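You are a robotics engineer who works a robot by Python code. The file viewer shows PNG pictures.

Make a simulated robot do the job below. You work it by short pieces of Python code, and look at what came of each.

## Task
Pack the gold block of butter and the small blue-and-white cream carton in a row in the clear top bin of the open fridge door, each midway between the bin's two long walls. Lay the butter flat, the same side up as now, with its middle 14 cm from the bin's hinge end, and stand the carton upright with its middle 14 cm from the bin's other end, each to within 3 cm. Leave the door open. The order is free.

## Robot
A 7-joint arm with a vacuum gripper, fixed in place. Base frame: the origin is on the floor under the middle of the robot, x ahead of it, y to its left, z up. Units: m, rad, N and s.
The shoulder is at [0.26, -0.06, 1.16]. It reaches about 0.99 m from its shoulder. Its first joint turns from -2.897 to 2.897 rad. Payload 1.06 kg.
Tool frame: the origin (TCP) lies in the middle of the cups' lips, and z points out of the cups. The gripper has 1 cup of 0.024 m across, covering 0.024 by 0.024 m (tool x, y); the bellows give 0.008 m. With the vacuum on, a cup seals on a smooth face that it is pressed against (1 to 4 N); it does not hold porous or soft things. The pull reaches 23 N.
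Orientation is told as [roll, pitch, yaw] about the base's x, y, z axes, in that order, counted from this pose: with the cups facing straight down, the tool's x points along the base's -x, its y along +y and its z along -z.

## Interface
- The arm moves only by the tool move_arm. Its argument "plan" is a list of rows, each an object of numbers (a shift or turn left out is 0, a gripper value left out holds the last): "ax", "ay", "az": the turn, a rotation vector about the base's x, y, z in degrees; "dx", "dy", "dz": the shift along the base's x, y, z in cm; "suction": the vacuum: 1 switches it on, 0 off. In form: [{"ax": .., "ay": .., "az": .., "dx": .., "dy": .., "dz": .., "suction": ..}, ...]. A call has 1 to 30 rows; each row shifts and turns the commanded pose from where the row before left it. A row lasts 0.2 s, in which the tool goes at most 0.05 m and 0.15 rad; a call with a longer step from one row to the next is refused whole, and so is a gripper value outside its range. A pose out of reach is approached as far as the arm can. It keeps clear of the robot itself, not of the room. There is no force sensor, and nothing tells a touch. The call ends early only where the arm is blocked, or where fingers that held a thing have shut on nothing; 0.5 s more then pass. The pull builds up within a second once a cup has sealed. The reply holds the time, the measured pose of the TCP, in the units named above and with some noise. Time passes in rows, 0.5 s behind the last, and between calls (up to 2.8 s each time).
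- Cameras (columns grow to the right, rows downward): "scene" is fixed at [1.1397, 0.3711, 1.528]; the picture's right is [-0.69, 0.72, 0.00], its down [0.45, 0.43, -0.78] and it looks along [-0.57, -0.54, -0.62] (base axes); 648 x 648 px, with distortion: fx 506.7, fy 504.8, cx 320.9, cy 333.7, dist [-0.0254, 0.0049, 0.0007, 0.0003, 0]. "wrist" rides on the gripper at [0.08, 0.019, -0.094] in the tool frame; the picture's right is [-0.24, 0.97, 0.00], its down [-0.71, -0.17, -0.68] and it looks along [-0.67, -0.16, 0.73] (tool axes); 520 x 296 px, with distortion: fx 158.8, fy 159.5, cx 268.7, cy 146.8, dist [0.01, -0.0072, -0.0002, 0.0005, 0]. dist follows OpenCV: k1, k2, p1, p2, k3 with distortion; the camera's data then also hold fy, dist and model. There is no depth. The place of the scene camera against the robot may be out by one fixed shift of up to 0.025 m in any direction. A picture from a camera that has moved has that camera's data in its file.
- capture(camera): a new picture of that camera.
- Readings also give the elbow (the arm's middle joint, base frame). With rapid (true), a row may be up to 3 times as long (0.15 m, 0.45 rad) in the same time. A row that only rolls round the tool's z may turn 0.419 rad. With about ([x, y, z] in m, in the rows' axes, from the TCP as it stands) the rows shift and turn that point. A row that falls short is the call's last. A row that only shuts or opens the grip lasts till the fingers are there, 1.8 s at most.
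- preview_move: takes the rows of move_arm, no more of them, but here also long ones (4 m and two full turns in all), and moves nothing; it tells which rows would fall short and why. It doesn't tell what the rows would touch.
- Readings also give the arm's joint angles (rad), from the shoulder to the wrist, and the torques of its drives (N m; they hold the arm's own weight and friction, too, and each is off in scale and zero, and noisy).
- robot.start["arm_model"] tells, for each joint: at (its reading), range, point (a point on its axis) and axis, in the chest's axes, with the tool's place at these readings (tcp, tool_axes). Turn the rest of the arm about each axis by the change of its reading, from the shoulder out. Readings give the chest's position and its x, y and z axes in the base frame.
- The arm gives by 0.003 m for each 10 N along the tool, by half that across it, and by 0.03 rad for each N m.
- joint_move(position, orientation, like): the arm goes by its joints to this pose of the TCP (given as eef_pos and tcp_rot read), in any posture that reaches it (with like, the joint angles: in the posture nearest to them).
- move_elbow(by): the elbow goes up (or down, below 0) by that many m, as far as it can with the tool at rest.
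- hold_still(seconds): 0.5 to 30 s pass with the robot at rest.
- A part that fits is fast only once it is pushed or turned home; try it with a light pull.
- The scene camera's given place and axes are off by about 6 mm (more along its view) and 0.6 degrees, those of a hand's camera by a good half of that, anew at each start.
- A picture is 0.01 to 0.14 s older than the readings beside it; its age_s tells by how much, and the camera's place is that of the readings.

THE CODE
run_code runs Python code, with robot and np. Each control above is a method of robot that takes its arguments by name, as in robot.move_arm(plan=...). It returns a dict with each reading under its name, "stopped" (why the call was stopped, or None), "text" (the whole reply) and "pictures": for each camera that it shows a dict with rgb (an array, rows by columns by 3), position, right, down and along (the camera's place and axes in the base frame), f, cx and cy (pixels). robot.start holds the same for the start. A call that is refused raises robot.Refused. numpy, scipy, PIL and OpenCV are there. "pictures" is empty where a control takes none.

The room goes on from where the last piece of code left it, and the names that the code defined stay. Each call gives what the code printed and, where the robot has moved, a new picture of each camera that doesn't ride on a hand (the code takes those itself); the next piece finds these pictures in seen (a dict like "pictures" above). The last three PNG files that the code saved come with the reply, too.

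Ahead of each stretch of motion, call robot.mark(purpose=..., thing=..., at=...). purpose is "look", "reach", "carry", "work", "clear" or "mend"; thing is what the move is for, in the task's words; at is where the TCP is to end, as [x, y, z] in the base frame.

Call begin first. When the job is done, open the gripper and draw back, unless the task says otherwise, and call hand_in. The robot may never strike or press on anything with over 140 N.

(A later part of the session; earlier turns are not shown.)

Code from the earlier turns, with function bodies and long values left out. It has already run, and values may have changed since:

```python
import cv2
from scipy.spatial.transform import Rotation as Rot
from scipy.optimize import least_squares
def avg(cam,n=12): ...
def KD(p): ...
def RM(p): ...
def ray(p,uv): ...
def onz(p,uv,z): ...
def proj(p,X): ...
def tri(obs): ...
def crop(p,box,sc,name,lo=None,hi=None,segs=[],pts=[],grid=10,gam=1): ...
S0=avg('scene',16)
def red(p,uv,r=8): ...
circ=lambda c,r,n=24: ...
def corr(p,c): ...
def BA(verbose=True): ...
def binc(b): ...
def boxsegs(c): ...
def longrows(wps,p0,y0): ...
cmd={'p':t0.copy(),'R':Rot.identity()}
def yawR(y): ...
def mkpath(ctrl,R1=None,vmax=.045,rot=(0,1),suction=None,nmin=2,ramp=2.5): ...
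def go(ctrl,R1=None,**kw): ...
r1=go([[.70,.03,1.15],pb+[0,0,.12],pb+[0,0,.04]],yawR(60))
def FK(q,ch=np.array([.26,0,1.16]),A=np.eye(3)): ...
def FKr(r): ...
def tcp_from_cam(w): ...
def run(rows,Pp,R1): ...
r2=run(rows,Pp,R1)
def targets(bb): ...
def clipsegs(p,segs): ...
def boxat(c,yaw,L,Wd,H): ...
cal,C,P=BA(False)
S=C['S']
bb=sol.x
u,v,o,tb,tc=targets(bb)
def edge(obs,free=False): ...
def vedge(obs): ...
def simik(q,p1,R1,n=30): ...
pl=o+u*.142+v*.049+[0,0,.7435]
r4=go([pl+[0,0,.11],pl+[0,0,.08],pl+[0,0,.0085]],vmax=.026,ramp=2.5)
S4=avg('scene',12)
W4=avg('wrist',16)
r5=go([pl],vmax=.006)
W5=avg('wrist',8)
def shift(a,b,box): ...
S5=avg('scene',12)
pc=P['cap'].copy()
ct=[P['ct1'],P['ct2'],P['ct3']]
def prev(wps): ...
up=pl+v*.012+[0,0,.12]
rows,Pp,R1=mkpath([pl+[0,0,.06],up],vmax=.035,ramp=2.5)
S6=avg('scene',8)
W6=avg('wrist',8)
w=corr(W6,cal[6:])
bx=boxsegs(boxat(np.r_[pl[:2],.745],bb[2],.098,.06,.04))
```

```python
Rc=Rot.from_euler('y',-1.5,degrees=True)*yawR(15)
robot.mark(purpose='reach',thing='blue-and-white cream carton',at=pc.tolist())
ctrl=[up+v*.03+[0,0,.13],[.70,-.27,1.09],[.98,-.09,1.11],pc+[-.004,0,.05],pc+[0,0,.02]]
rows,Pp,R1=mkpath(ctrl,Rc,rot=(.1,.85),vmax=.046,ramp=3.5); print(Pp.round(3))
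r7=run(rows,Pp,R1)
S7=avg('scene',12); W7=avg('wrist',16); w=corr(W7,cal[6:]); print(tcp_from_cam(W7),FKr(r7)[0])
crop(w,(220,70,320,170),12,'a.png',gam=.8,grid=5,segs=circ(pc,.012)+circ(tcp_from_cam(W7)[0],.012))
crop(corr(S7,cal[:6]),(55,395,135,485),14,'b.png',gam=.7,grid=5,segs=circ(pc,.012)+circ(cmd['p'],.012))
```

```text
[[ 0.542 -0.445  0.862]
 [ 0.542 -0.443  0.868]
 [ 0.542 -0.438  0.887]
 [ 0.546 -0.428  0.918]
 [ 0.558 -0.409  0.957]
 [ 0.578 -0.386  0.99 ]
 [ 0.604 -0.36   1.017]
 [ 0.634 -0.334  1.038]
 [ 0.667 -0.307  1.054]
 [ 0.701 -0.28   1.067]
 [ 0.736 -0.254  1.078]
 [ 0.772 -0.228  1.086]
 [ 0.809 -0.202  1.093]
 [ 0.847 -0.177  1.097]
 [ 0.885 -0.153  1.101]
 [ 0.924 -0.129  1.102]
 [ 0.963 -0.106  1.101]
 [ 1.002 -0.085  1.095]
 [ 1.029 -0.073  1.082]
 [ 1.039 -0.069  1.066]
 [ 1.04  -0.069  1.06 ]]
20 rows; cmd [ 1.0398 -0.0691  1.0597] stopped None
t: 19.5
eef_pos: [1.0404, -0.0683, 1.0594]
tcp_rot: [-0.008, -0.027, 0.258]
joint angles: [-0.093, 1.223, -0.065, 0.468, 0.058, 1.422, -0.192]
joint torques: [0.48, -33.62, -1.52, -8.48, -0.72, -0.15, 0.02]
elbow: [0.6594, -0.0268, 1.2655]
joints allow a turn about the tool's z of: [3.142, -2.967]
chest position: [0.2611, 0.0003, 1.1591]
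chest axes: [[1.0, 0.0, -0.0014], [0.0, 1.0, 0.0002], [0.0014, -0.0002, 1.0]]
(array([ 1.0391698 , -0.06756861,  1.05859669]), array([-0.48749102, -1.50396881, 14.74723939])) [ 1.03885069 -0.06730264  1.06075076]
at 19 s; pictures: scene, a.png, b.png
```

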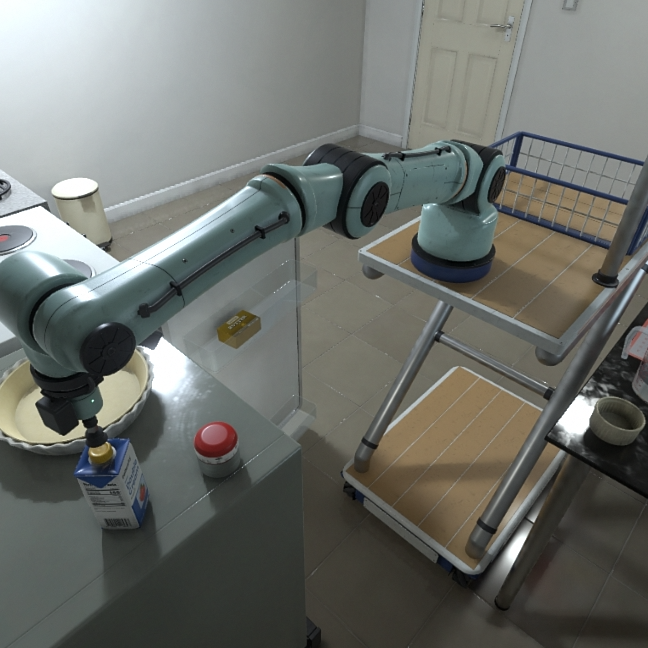

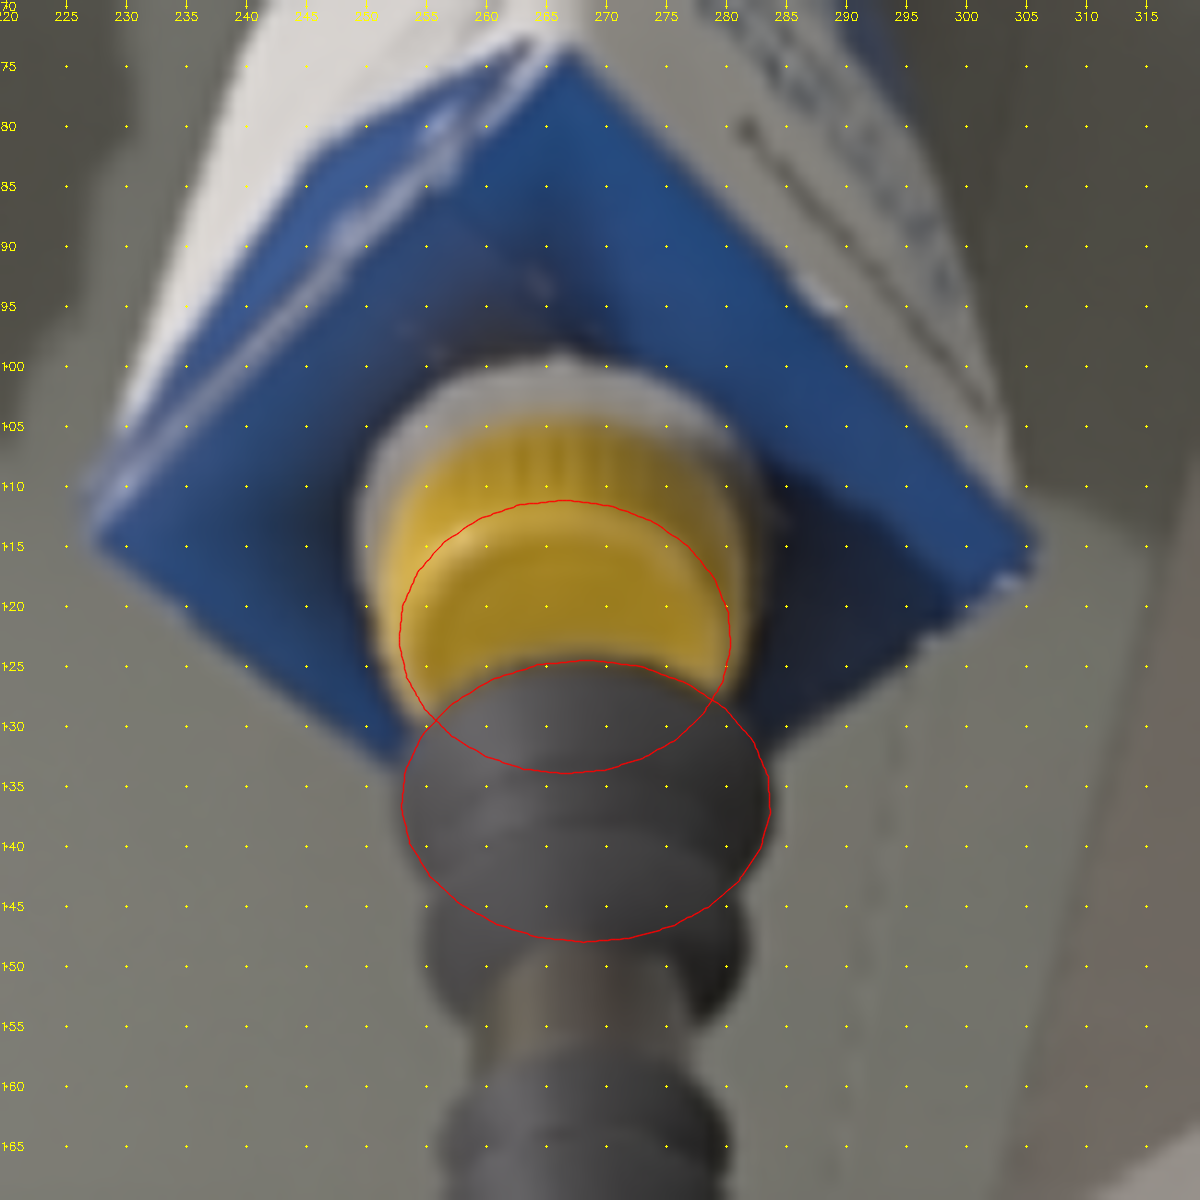

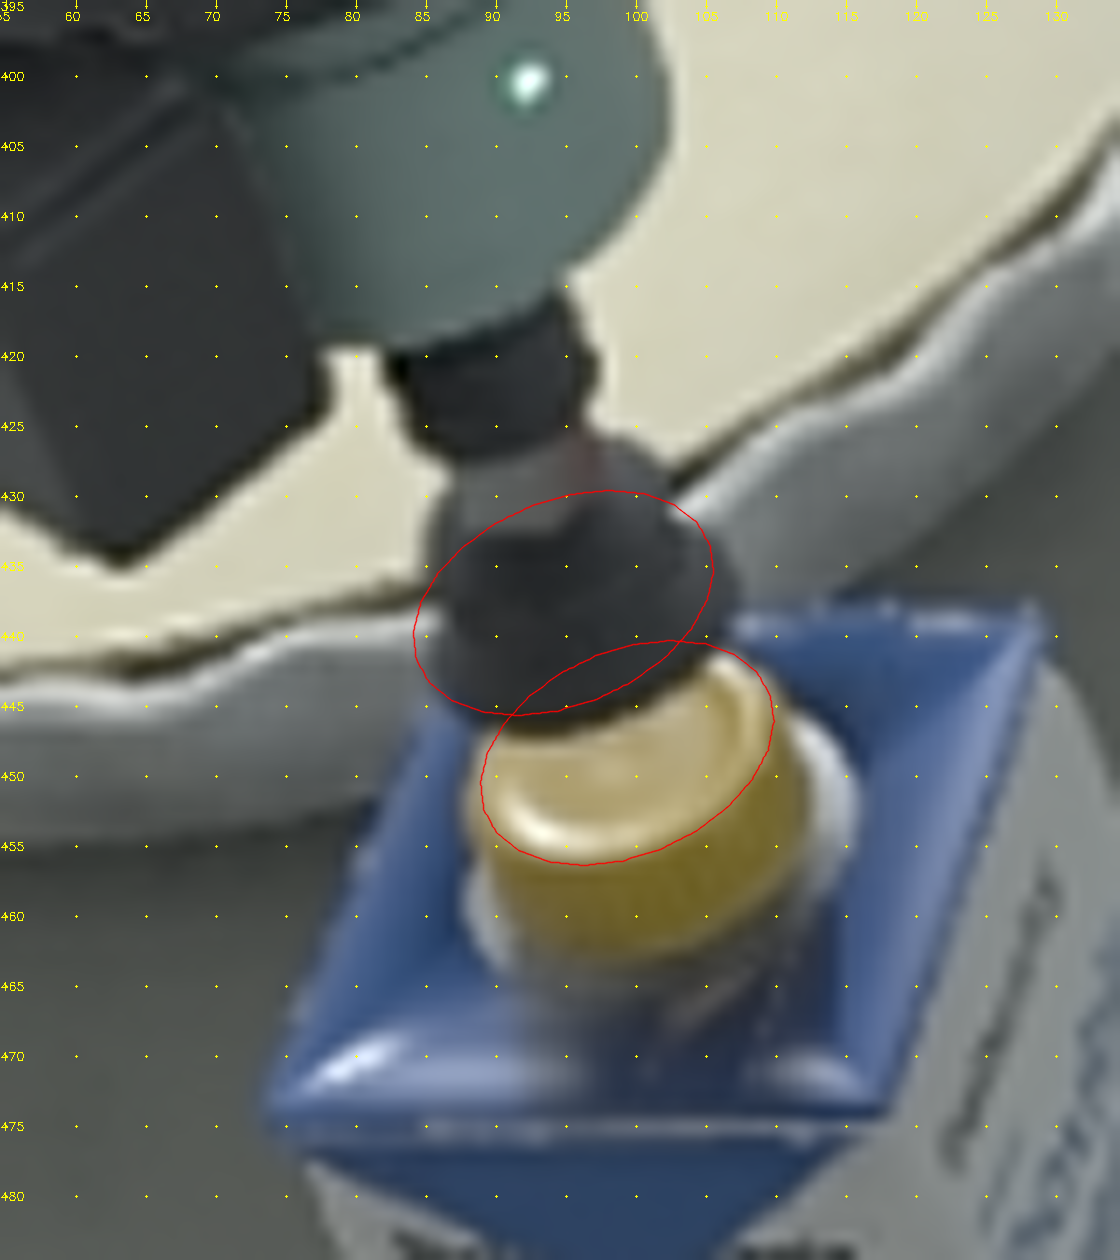

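```python
off=cmd['p']-tcp_from_cam(W7)[0]; print(off)
r8=go([pc+off+[0,0,.004]],vmax=.008)
S8=avg('scene',12); W8=avg('wrist',16); w=corr(W8,cal[6:]); t8=tcp_from_cam(W8)[0]; print(t8-pc,FKr(r8)[0]-FKr(r7)[0])
crop(w,(235,95,305,165),14,'a.png',gam=.8,grid=5,segs=circ(pc,.012)+circ(t8,.012))
crop(corr(S8,cal[:6]),(70,415,130,475),16,'b.png',gam=.7,grid=5,segs=circ(pc,.012)+circ(pc+[0,0,.004],.012))
```

```text
[ 0.00066678 -0.00157936  0.00109674]
2 rows; cmd [ 1.0405 -0.0707  1.0448] stopped None
t: 20.3
eef_pos: [1.0407, -0.0703, 1.0459]
tcp_rot: [-0.008, -0.027, 0.258]
joint angles: [-0.091, 1.232, -0.068, 0.49, 0.061, 1.393, -0.197]
joint torques: [0.36, -33.49, -1.51, -8.53, -0.7, -0.09, 0.06]
elbow: [0.6626, -0.0288, 1.2606]
joints allow a turn about the tool's z of: [3.142, -2.967]
chest position: [0.2611, 0.0003, 1.1591]
chest axes: [[1.0, 0.0, -0.0014], [0.0, 1.0, 0.0002], [0.0014, -0.0002, 1.0]]
[ 0.00150408 -0.00117821  0.00425626] [ 9.45051103e-05 -2.62676889e-03 -1.49933801e-02]
at 20 s; pictures: scene, a.png, b.png
```

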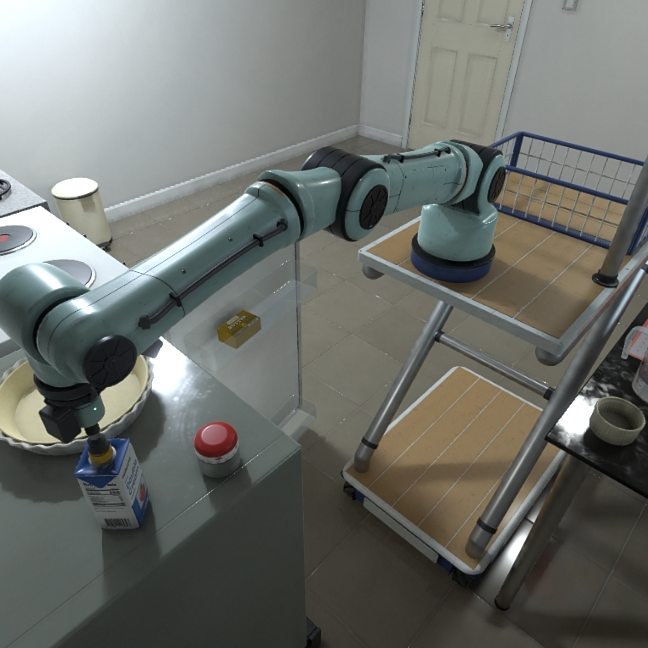

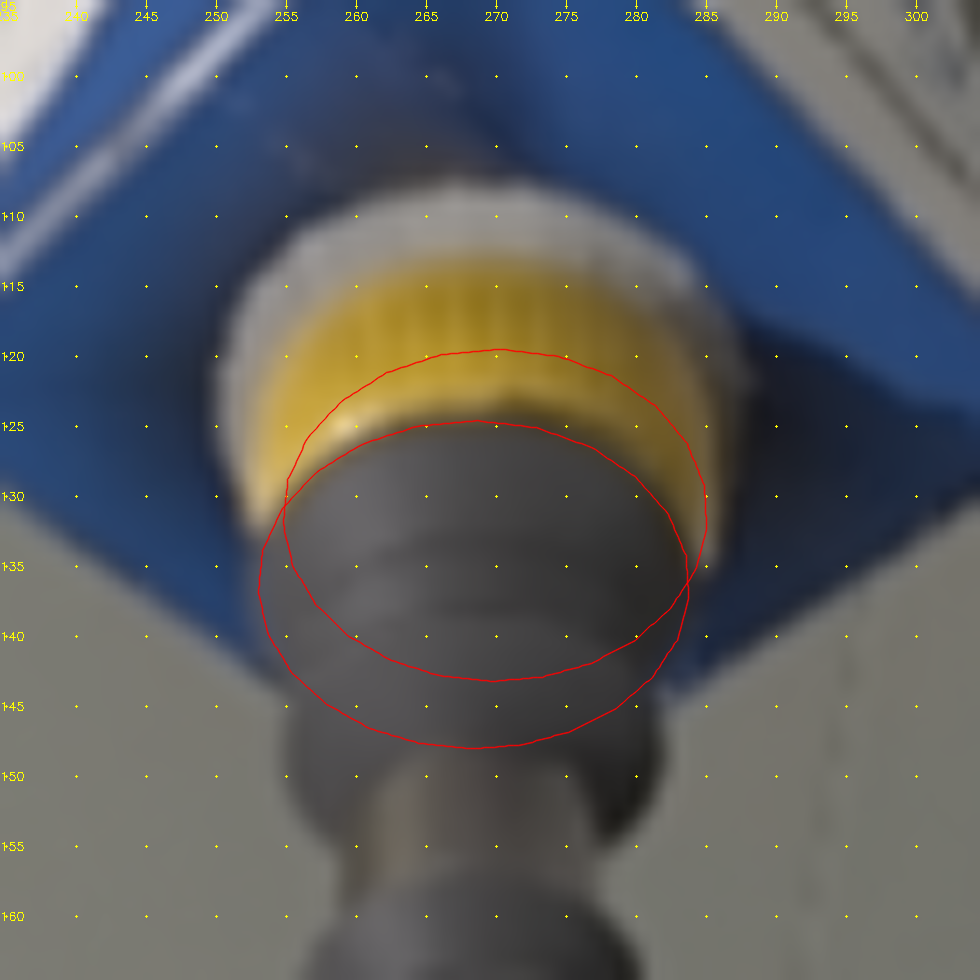

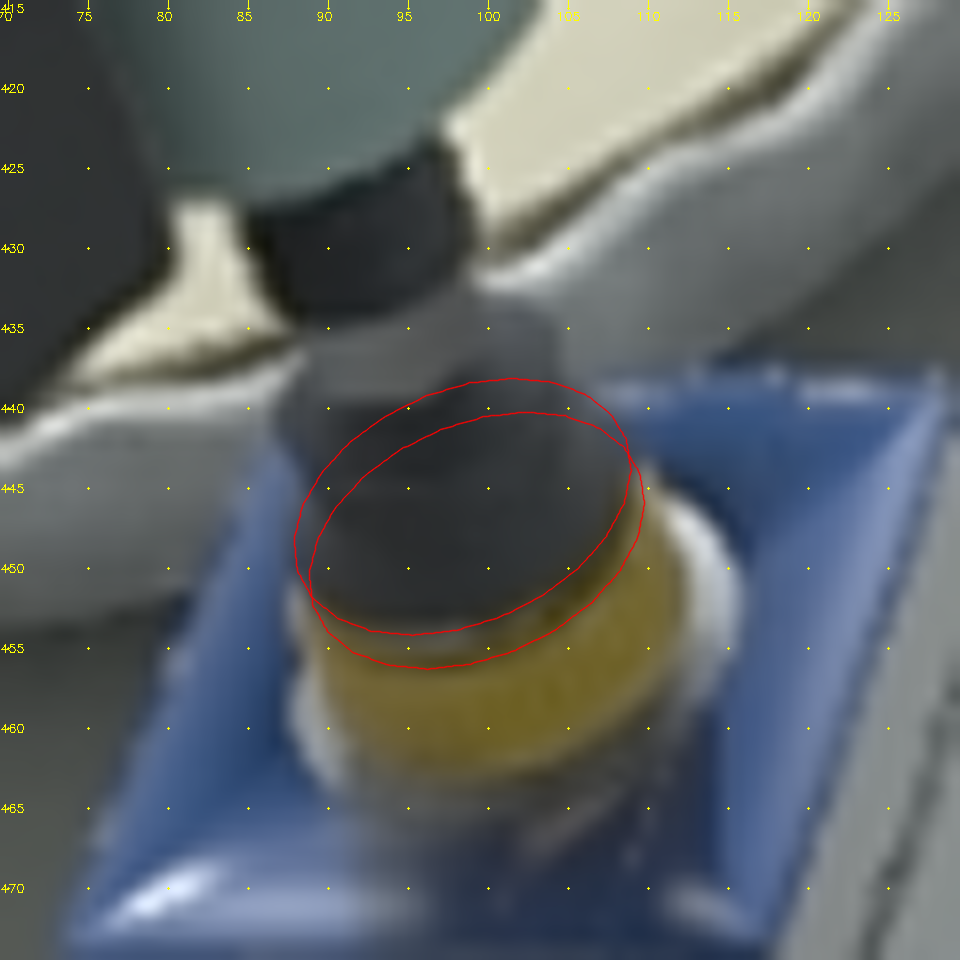

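```python
rows,Pp,R1=mkpath([cmd['p']+[-.0002,.0006,-.0068]],vmax=.005)
rows[-1]['suction']=1
r9=run(rows,Pp,R1)
S9=avg('scene',12); W9=avg('wrist',12); w=corr(W9,cal[6:]); t9=tcp_from_cam(W9)[0]; print(t9-pc,FKr(r9)[0]-FKr(r8)[0])
crop(w,(235,95,305,165),14,'a.png',gam=.8,grid=5)
crop(corr(S9,cal[:6]),(70,415,130,475),16,'b.png',gam=.7,grid=5,segs=circ(pc,.012))
print(shift(S0,S9,(85,478,145,525)))
```

```text
2 rows; cmd [ 1.0403 -0.0701  1.038 ] stopped None
t: 21.0
eef_pos: [1.0396, -0.071, 1.0405]
tcp_rot: [-0.008, -0.027, 0.263]
joint angles: [-0.093, 1.236, -0.068, 0.499, 0.061, 1.381, -0.202]
joint torques: [0.66, -13.55, 1.21, 0.72, 0.91, 0.26, 0.04]
elbow: [0.6602, -0.0267, 1.2583]
joints allow a turn about the tool's z of: [3.142, -2.967]
chest position: [0.2606, -0.0001, 1.1592]
chest axes: [[1.0, 0.0, -0.0008], [0.0, 1.0, 0.0001], [0.0008, -0.0001, 1.0]]
[ 0.00049546 -0.0003096  -0.0017247 ] [-0.00046744  0.00089468 -0.00581105]
[ 0.50131345 -0.5515917 ]
at 21 s; pictures: scene, a.png, b.png
```

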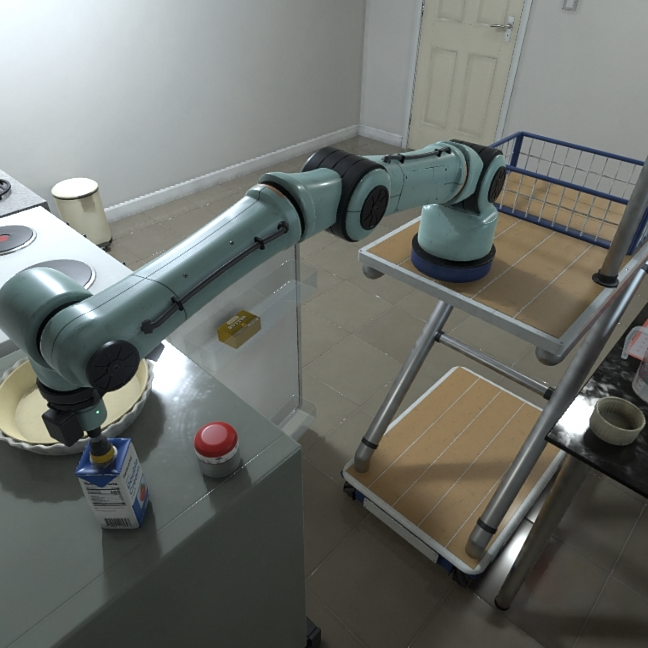

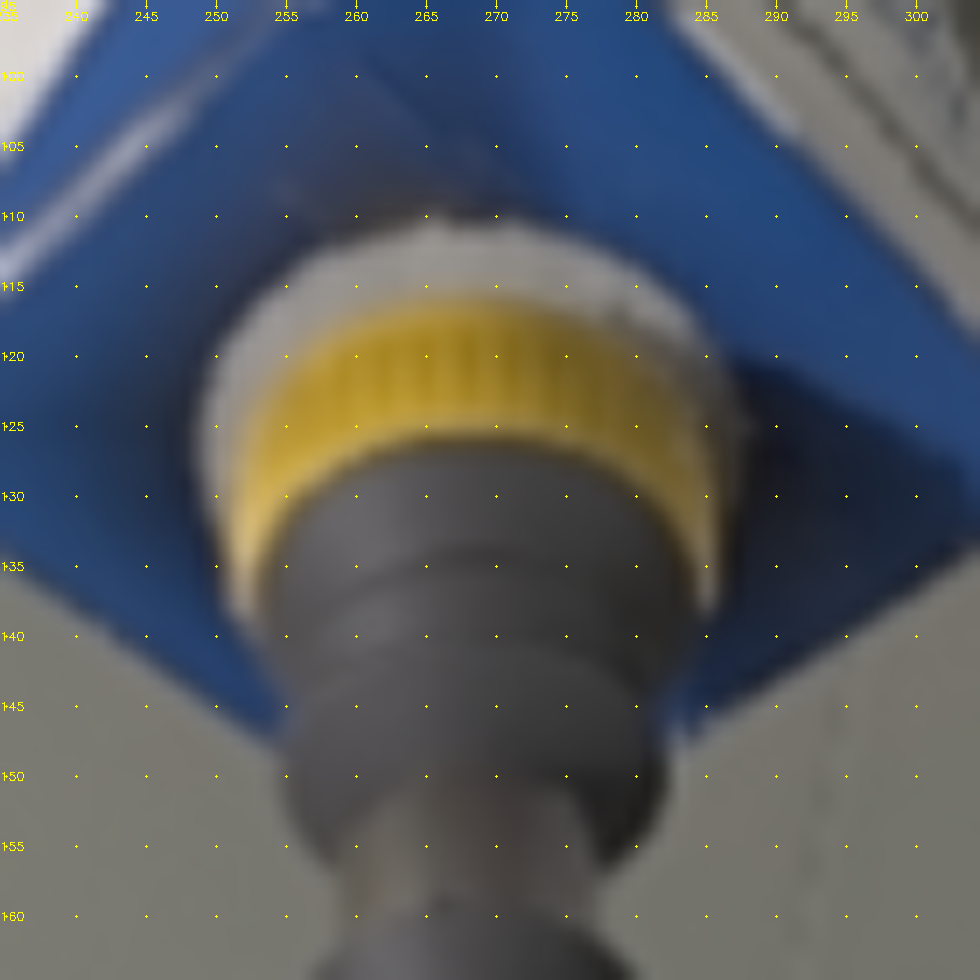

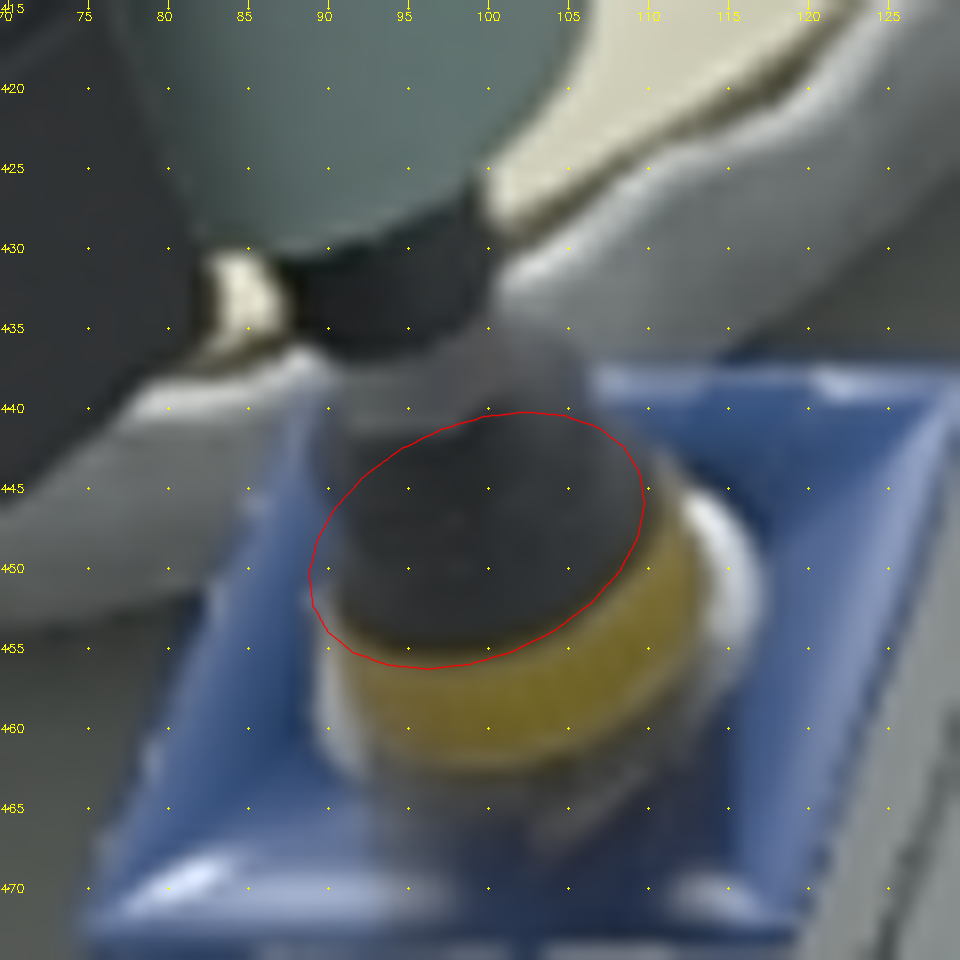

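```python
pk=o+u*(bb[3]-.142)+v*.047+[0,0,.843]
robot.mark(purpose='carry',thing='blue-and-white cream carton',at=pk.tolist())
rows,Pp,R1=mkpath([cmd['p']+[0,0,.018],cmd['p']+[-.008,0,.034]],vmax=.012)
r10=run(rows,Pp,R1)
S10=avg('scene',12); W10=avg('wrist',12)
crop(W10,(200,20,340,170),7,'a.png',gam=.8)
crop(S10,(50,390,180,540),8,'b.png',gam=.7)
```

```text
6 rows; cmd [ 1.0323 -0.0701  1.072 ] stopped None
t: 22.6
eef_pos: [1.0319, -0.0693, 1.0728]
tcp_rot: [-0.006, -0.024, 0.261]
joint angles: [-0.096, 1.168, -0.075, 0.546, 0.066, 1.401, -0.204]
joint torques: [0.72, -17.01, 0.33, -1.49, 0.56, 0.08, 0.03]
elbow: [0.6555, -0.0219, 1.2849]
joints allow a turn about the tool's z of: [3.316, -2.967]
chest position: [0.2608, -0.0001, 1.1591]
chest axes: [[1.0, 0.0, -0.001], [0.0, 1.0, 0.0001], [0.001, -0.0001, 1.0]]
at 23 s; pictures: scene, a.png, b.png
```

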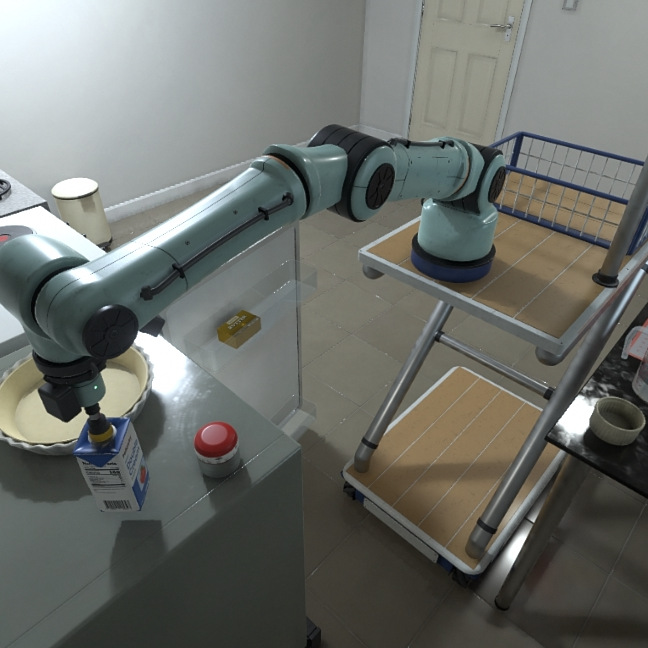

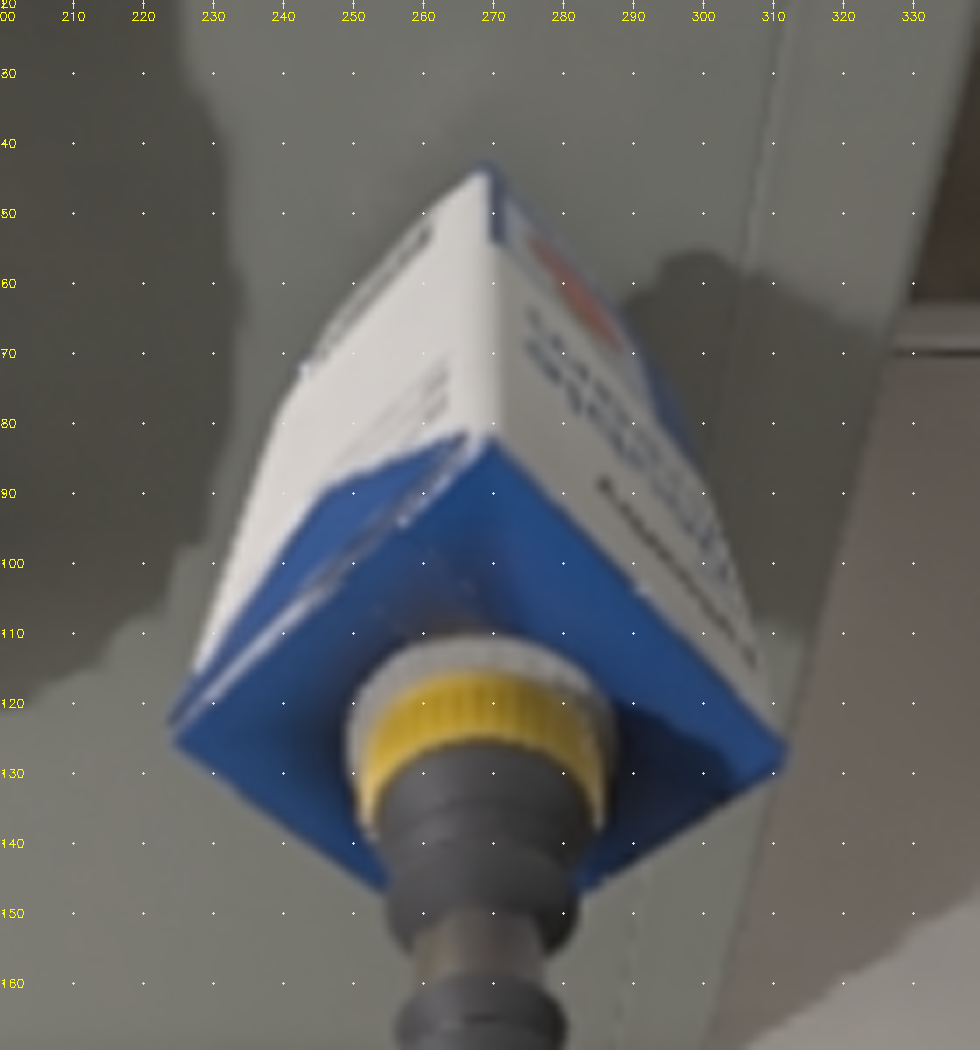

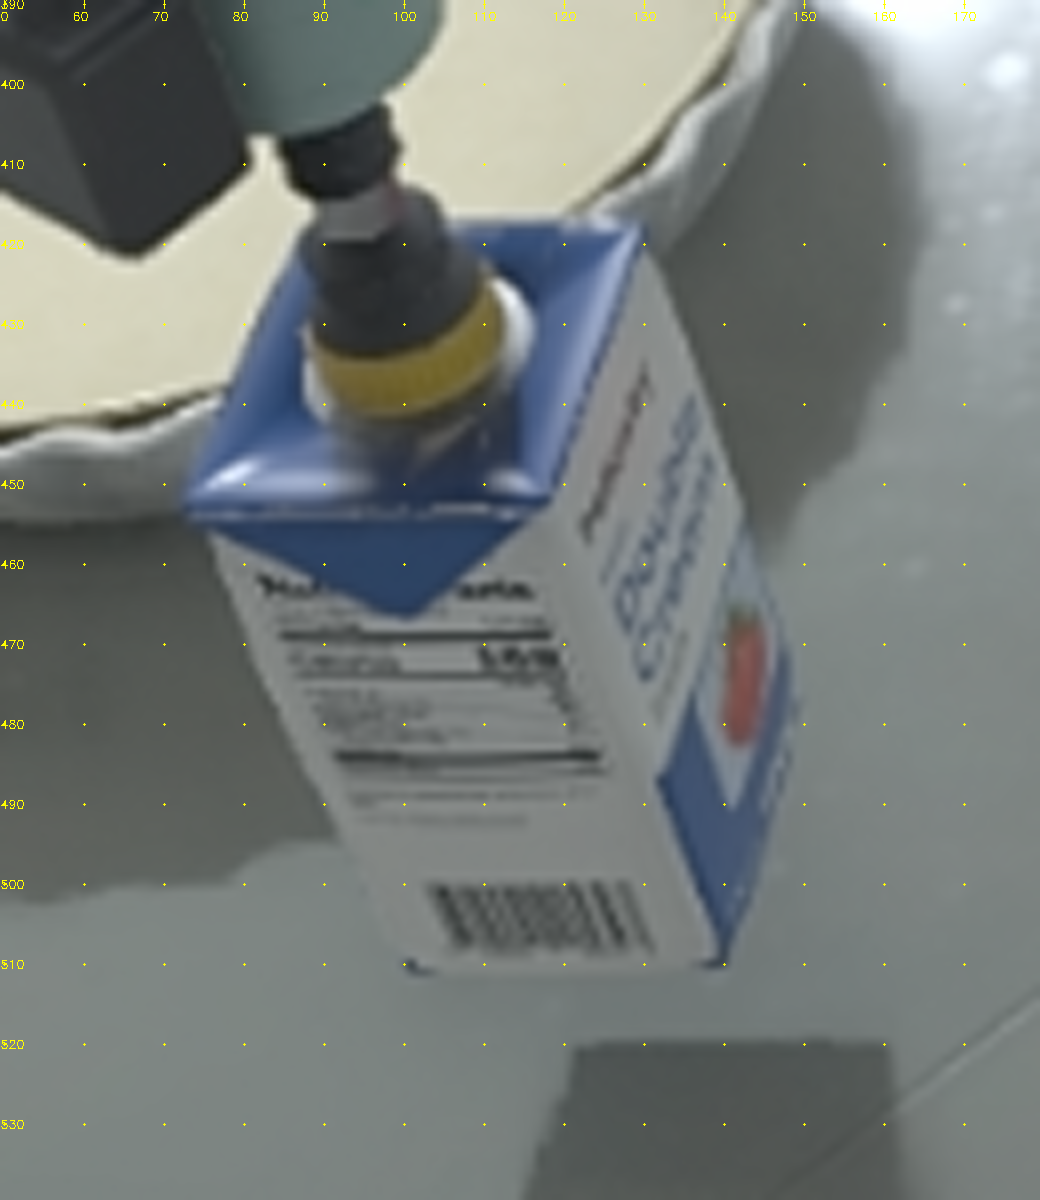

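```python
ob=[('cb1',(140,510.5)),('ct1',(118.6,453)),('straw',(142,475)),('cblue',(131.7,486.5)),('ct2',(129.5,417))]
w=corr(W10,cal[6:]); ow=[('ct2',(269,81.5)),('ct1',(312.5,127)),('ct3',(223.5,125)),('cb2',(269.3,42))]
def res(x):
    T=lambda k:Rot.from_rotvec(x[3:]).apply(P[k]-pc)+x[:3]
    return np.concatenate([proj(S,T(k))[0]-uv for k,uv in ob]+[(proj(w,T(k))[0]-uv)*.5 for k,uv in ow])
s=least_squares(res,np.r_[cmd['p'],0,0,0]); print(s.x[:3],np.degrees(s.x[3:]),s.fun.round(1))
tl=np.r_[s.x[3:5],0]; assert np.linalg.norm(tl)<.04
Rp=yawR(np.degrees(bb[2])-180-45.3)*Rot.from_rotvec(-tl)*Rc; print(Rp.as_euler('xyz',degrees=True))
hov=pk+v*.015+[0,0,.10]
ctrl=[[1.015,-.072,1.15],[.95,-.10,1.19],[.60,-.28,1.16],pk+v*.05+[.01,0,.25],hov]
rows,Pp,R1=mkpath(ctrl,Rp,rot=(.12,.85),vmax=.04,ramp=4.5); print(np.c_[Pp,(Pp-o)@v].round(3))
r11=run(rows,Pp,R1)
S11=avg('scene',12); W11=avg('wrist',12); w=corr(W11,cal[6:])
cx=boxsegs(boxat(cmd['p']-[0,0,.0147],bb[2],.053,.053,.123))
crop(w,(0,0,520,296),3,'a.png',40,200,grid=20,segs=clipsegs(w,boxsegs(binc(bb))+cx))
crop(corr(S11,cal[:6]),(175,195,330,385),7,'b.png',gam=.8,segs=cx)
```

```text
[ 1.03163963 -0.06887935  1.07340489] [ 0.36570291 -0.34579937  0.41325907] [ 0.2  0.  -0.8 -0.7 -0.5 -0.6 -0.6  0.5 -0.8  0.1  0.2 -0.7  0.9 -1.
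  1.2 -0.5  0.2 -0.6]
[ -0.65205638  -1.02017379 -20.32770762]
[[ 1.032 -0.07   1.072  0.345]
 [ 1.031 -0.07   1.076  0.345]
 [ 1.028 -0.071  1.089  0.345]
 [ 1.021 -0.072  1.109  0.345]
 [ 1.007 -0.077  1.135  0.342]
 [ 0.979 -0.089  1.159  0.336]
 [ 0.946 -0.104  1.17   0.326]
 [ 0.912 -0.121  1.175  0.316]
 [ 0.877 -0.138  1.176  0.305]
 [ 0.843 -0.156  1.176  0.293]
 [ 0.808 -0.174  1.174  0.282]
 [ 0.774 -0.192  1.172  0.27 ]
 [ 0.741 -0.21   1.169  0.257]
 [ 0.707 -0.229  1.165  0.244]
 [ 0.674 -0.249  1.16   0.231]
 [ 0.641 -0.268  1.154  0.218]
 [ 0.609 -0.288  1.148  0.203]
 [ 0.577 -0.309  1.142  0.189]
 [ 0.546 -0.33   1.133  0.173]
 [ 0.515 -0.351  1.123  0.157]
 [ 0.486 -0.373  1.109  0.141]
 [ 0.459 -0.394  1.091  0.125]
 [ 0.436 -0.415  1.069  0.109]
 [ 0.417 -0.433  1.04   0.094]
 [ 0.404 -0.449  1.008  0.08 ]
 [ 0.398 -0.459  0.98   0.071]
 [ 0.396 -0.465  0.96   0.066]
 [ 0.395 -0.468  0.947  0.063]
 [ 0.395 -0.469  0.943  0.062]]
28 rows; cmd [ 0.3949 -0.4694  0.943 ] stopped None
t: 28.5
eef_pos: [0.3936, -0.4687, 0.9435]
tcp_rot: [-0.012, -0.017, -0.353]
joint angles: [0.85, 0.665, -0.328, 2.119, 0.525, 0.415, -1.243]
joint torques: [0.8, -12.28, -0.45, -1.08, 0.34, -0.1, -0.06]
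elbow: [0.4391, -0.2805, 1.4607]
joints allow a turn about the tool's z of: [4.887, -3.316]
chest position: [0.2612, 0.0001, 1.16]
chest axes: [[1.0, -0.0001, -0.0008], [0.0001, 1.0, 0.0006], [0.0008, -0.0006, 1.0]]
at 29 s; pictures: scene, a.png, b.png
```

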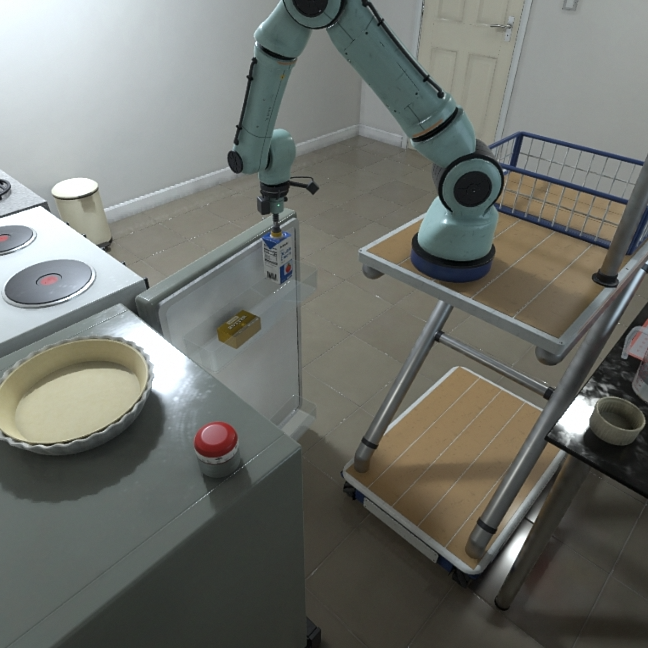

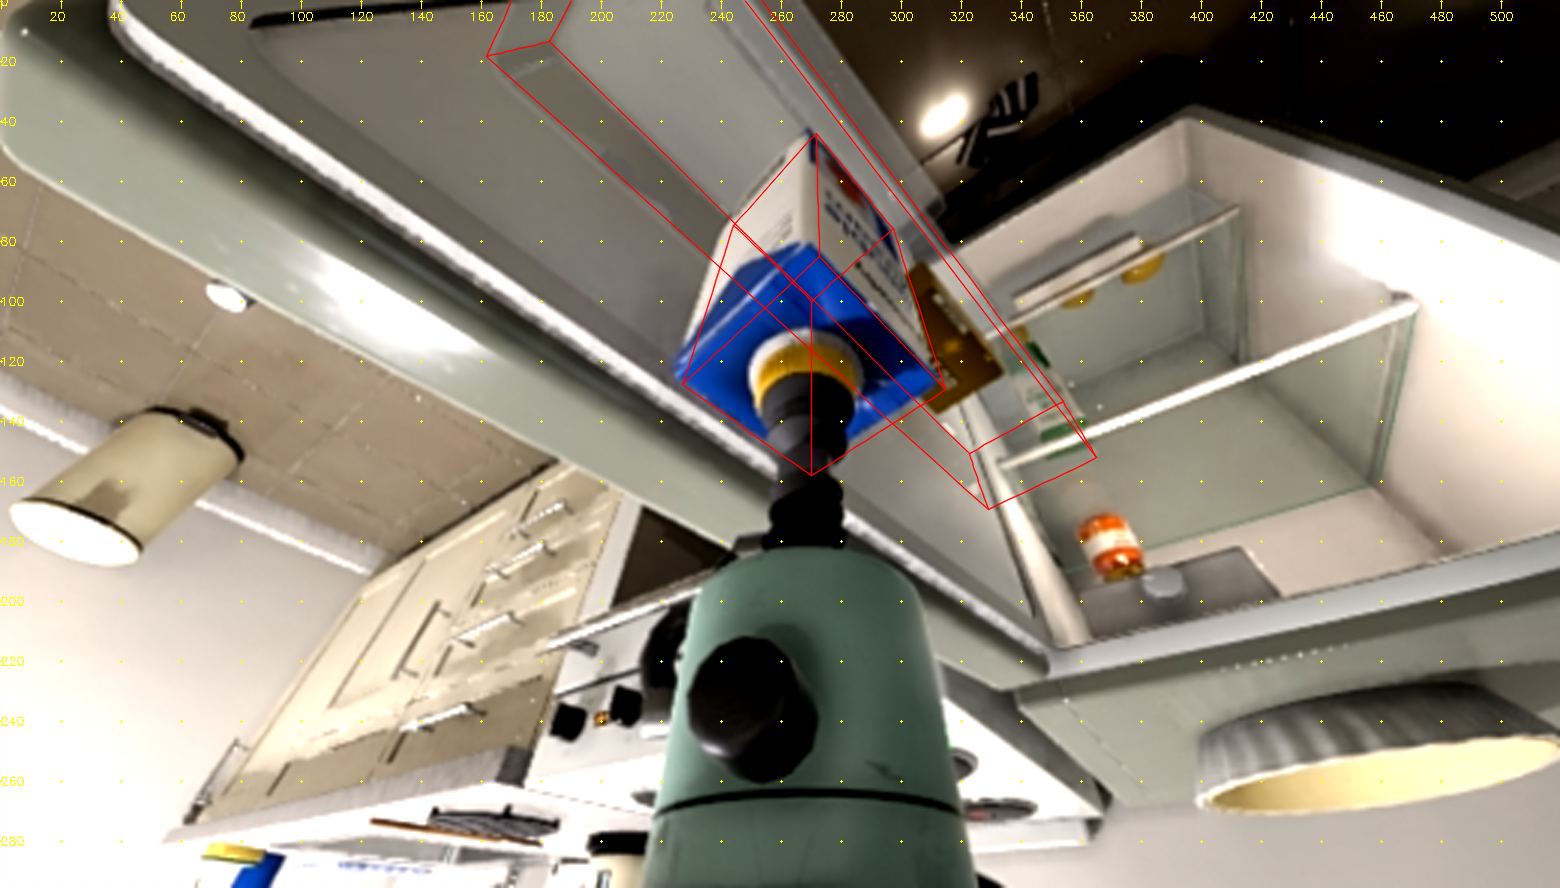

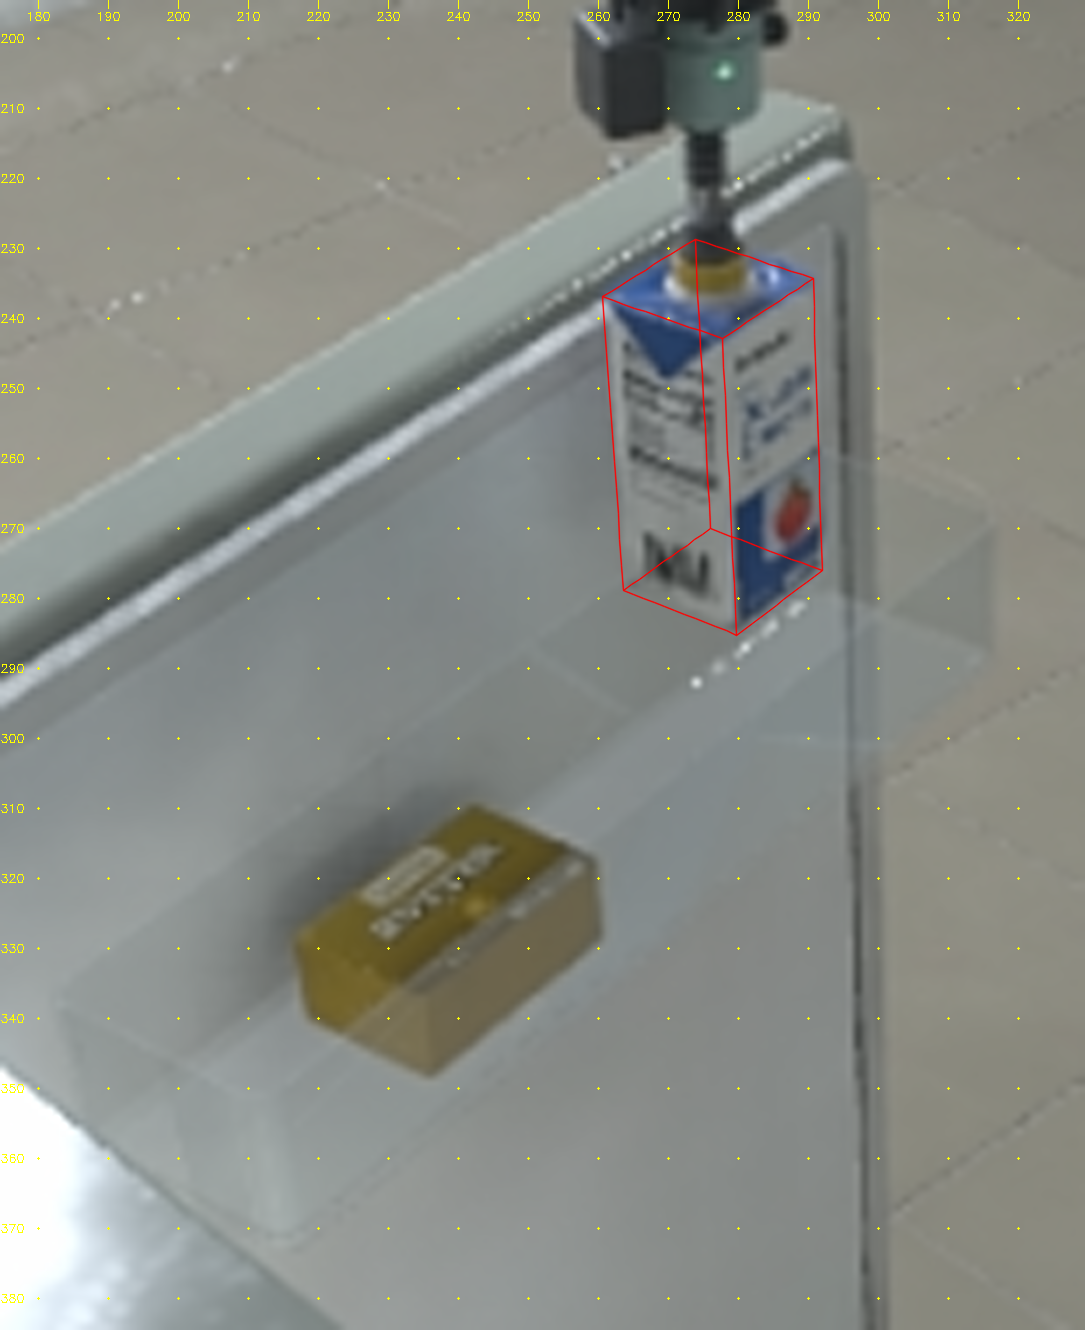

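```python
pk[2]=.8405
robot.mark(purpose='carry',thing='blue-and-white cream carton',at=pk.tolist())
r12=go([pk+[0,0,.085],pk+[0,0,.06],pk],vmax=.02,ramp=3.5)
S12=avg('scene',12); W12=avg('wrist',12); w=corr(W12,cal[6:]); print(tcp_from_cam(W12)[0],FKr(r11)[0],FKr(r12)[0])
print(shift(W11,W12,(245,100,290,124)),shift(S0,S12,(130,280,170,310)))
cx=boxsegs(boxat(np.r_[pk[:2],.8275],bb[2],.053,.053,.123))
crop(w,(0,0,520,296),3,'a.png',40,200,grid=20,segs=clipsegs(w,boxsegs(binc(bb))))
crop(corr(S12,cal[:6]),(175,195,330,385),7,'b.png',gam=.8,segs=cx)
```

```text
9 rows; cmd [ 0.3975 -0.4842  0.8405] stopped None
t: 30.6
eef_pos: [0.3958, -0.4848, 0.8421]
tcp_rot: [-0.012, -0.017, -0.353]
joint angles: [0.986, 0.901, -0.175, 2.012, 0.579, 0.257, -1.304]
joint torques: [0.75, -15.22, -0.01, -0.44, 0.18, -0.07, -0.01]
elbow: [0.4465, -0.3517, 1.3853]
joints allow a turn about the tool's z of: [4.887, -3.665]
chest position: [0.2612, -0.0001, 1.16]
chest axes: [[1.0, 0.0, -0.0008], [0.0, 1.0, 0.0008], [0.0008, -0.0008, 1.0]]
[ 0.39558884 -0.48432941  0.84041651] [ 0.39187249 -0.46805855  0.94500307] [ 0.39588945 -0.48346743  0.84344237]
[ 2.174046   -0.31397608] [-0.04303367  0.01171075]
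at 31 s; pictures: scene, a.png, b.png
```

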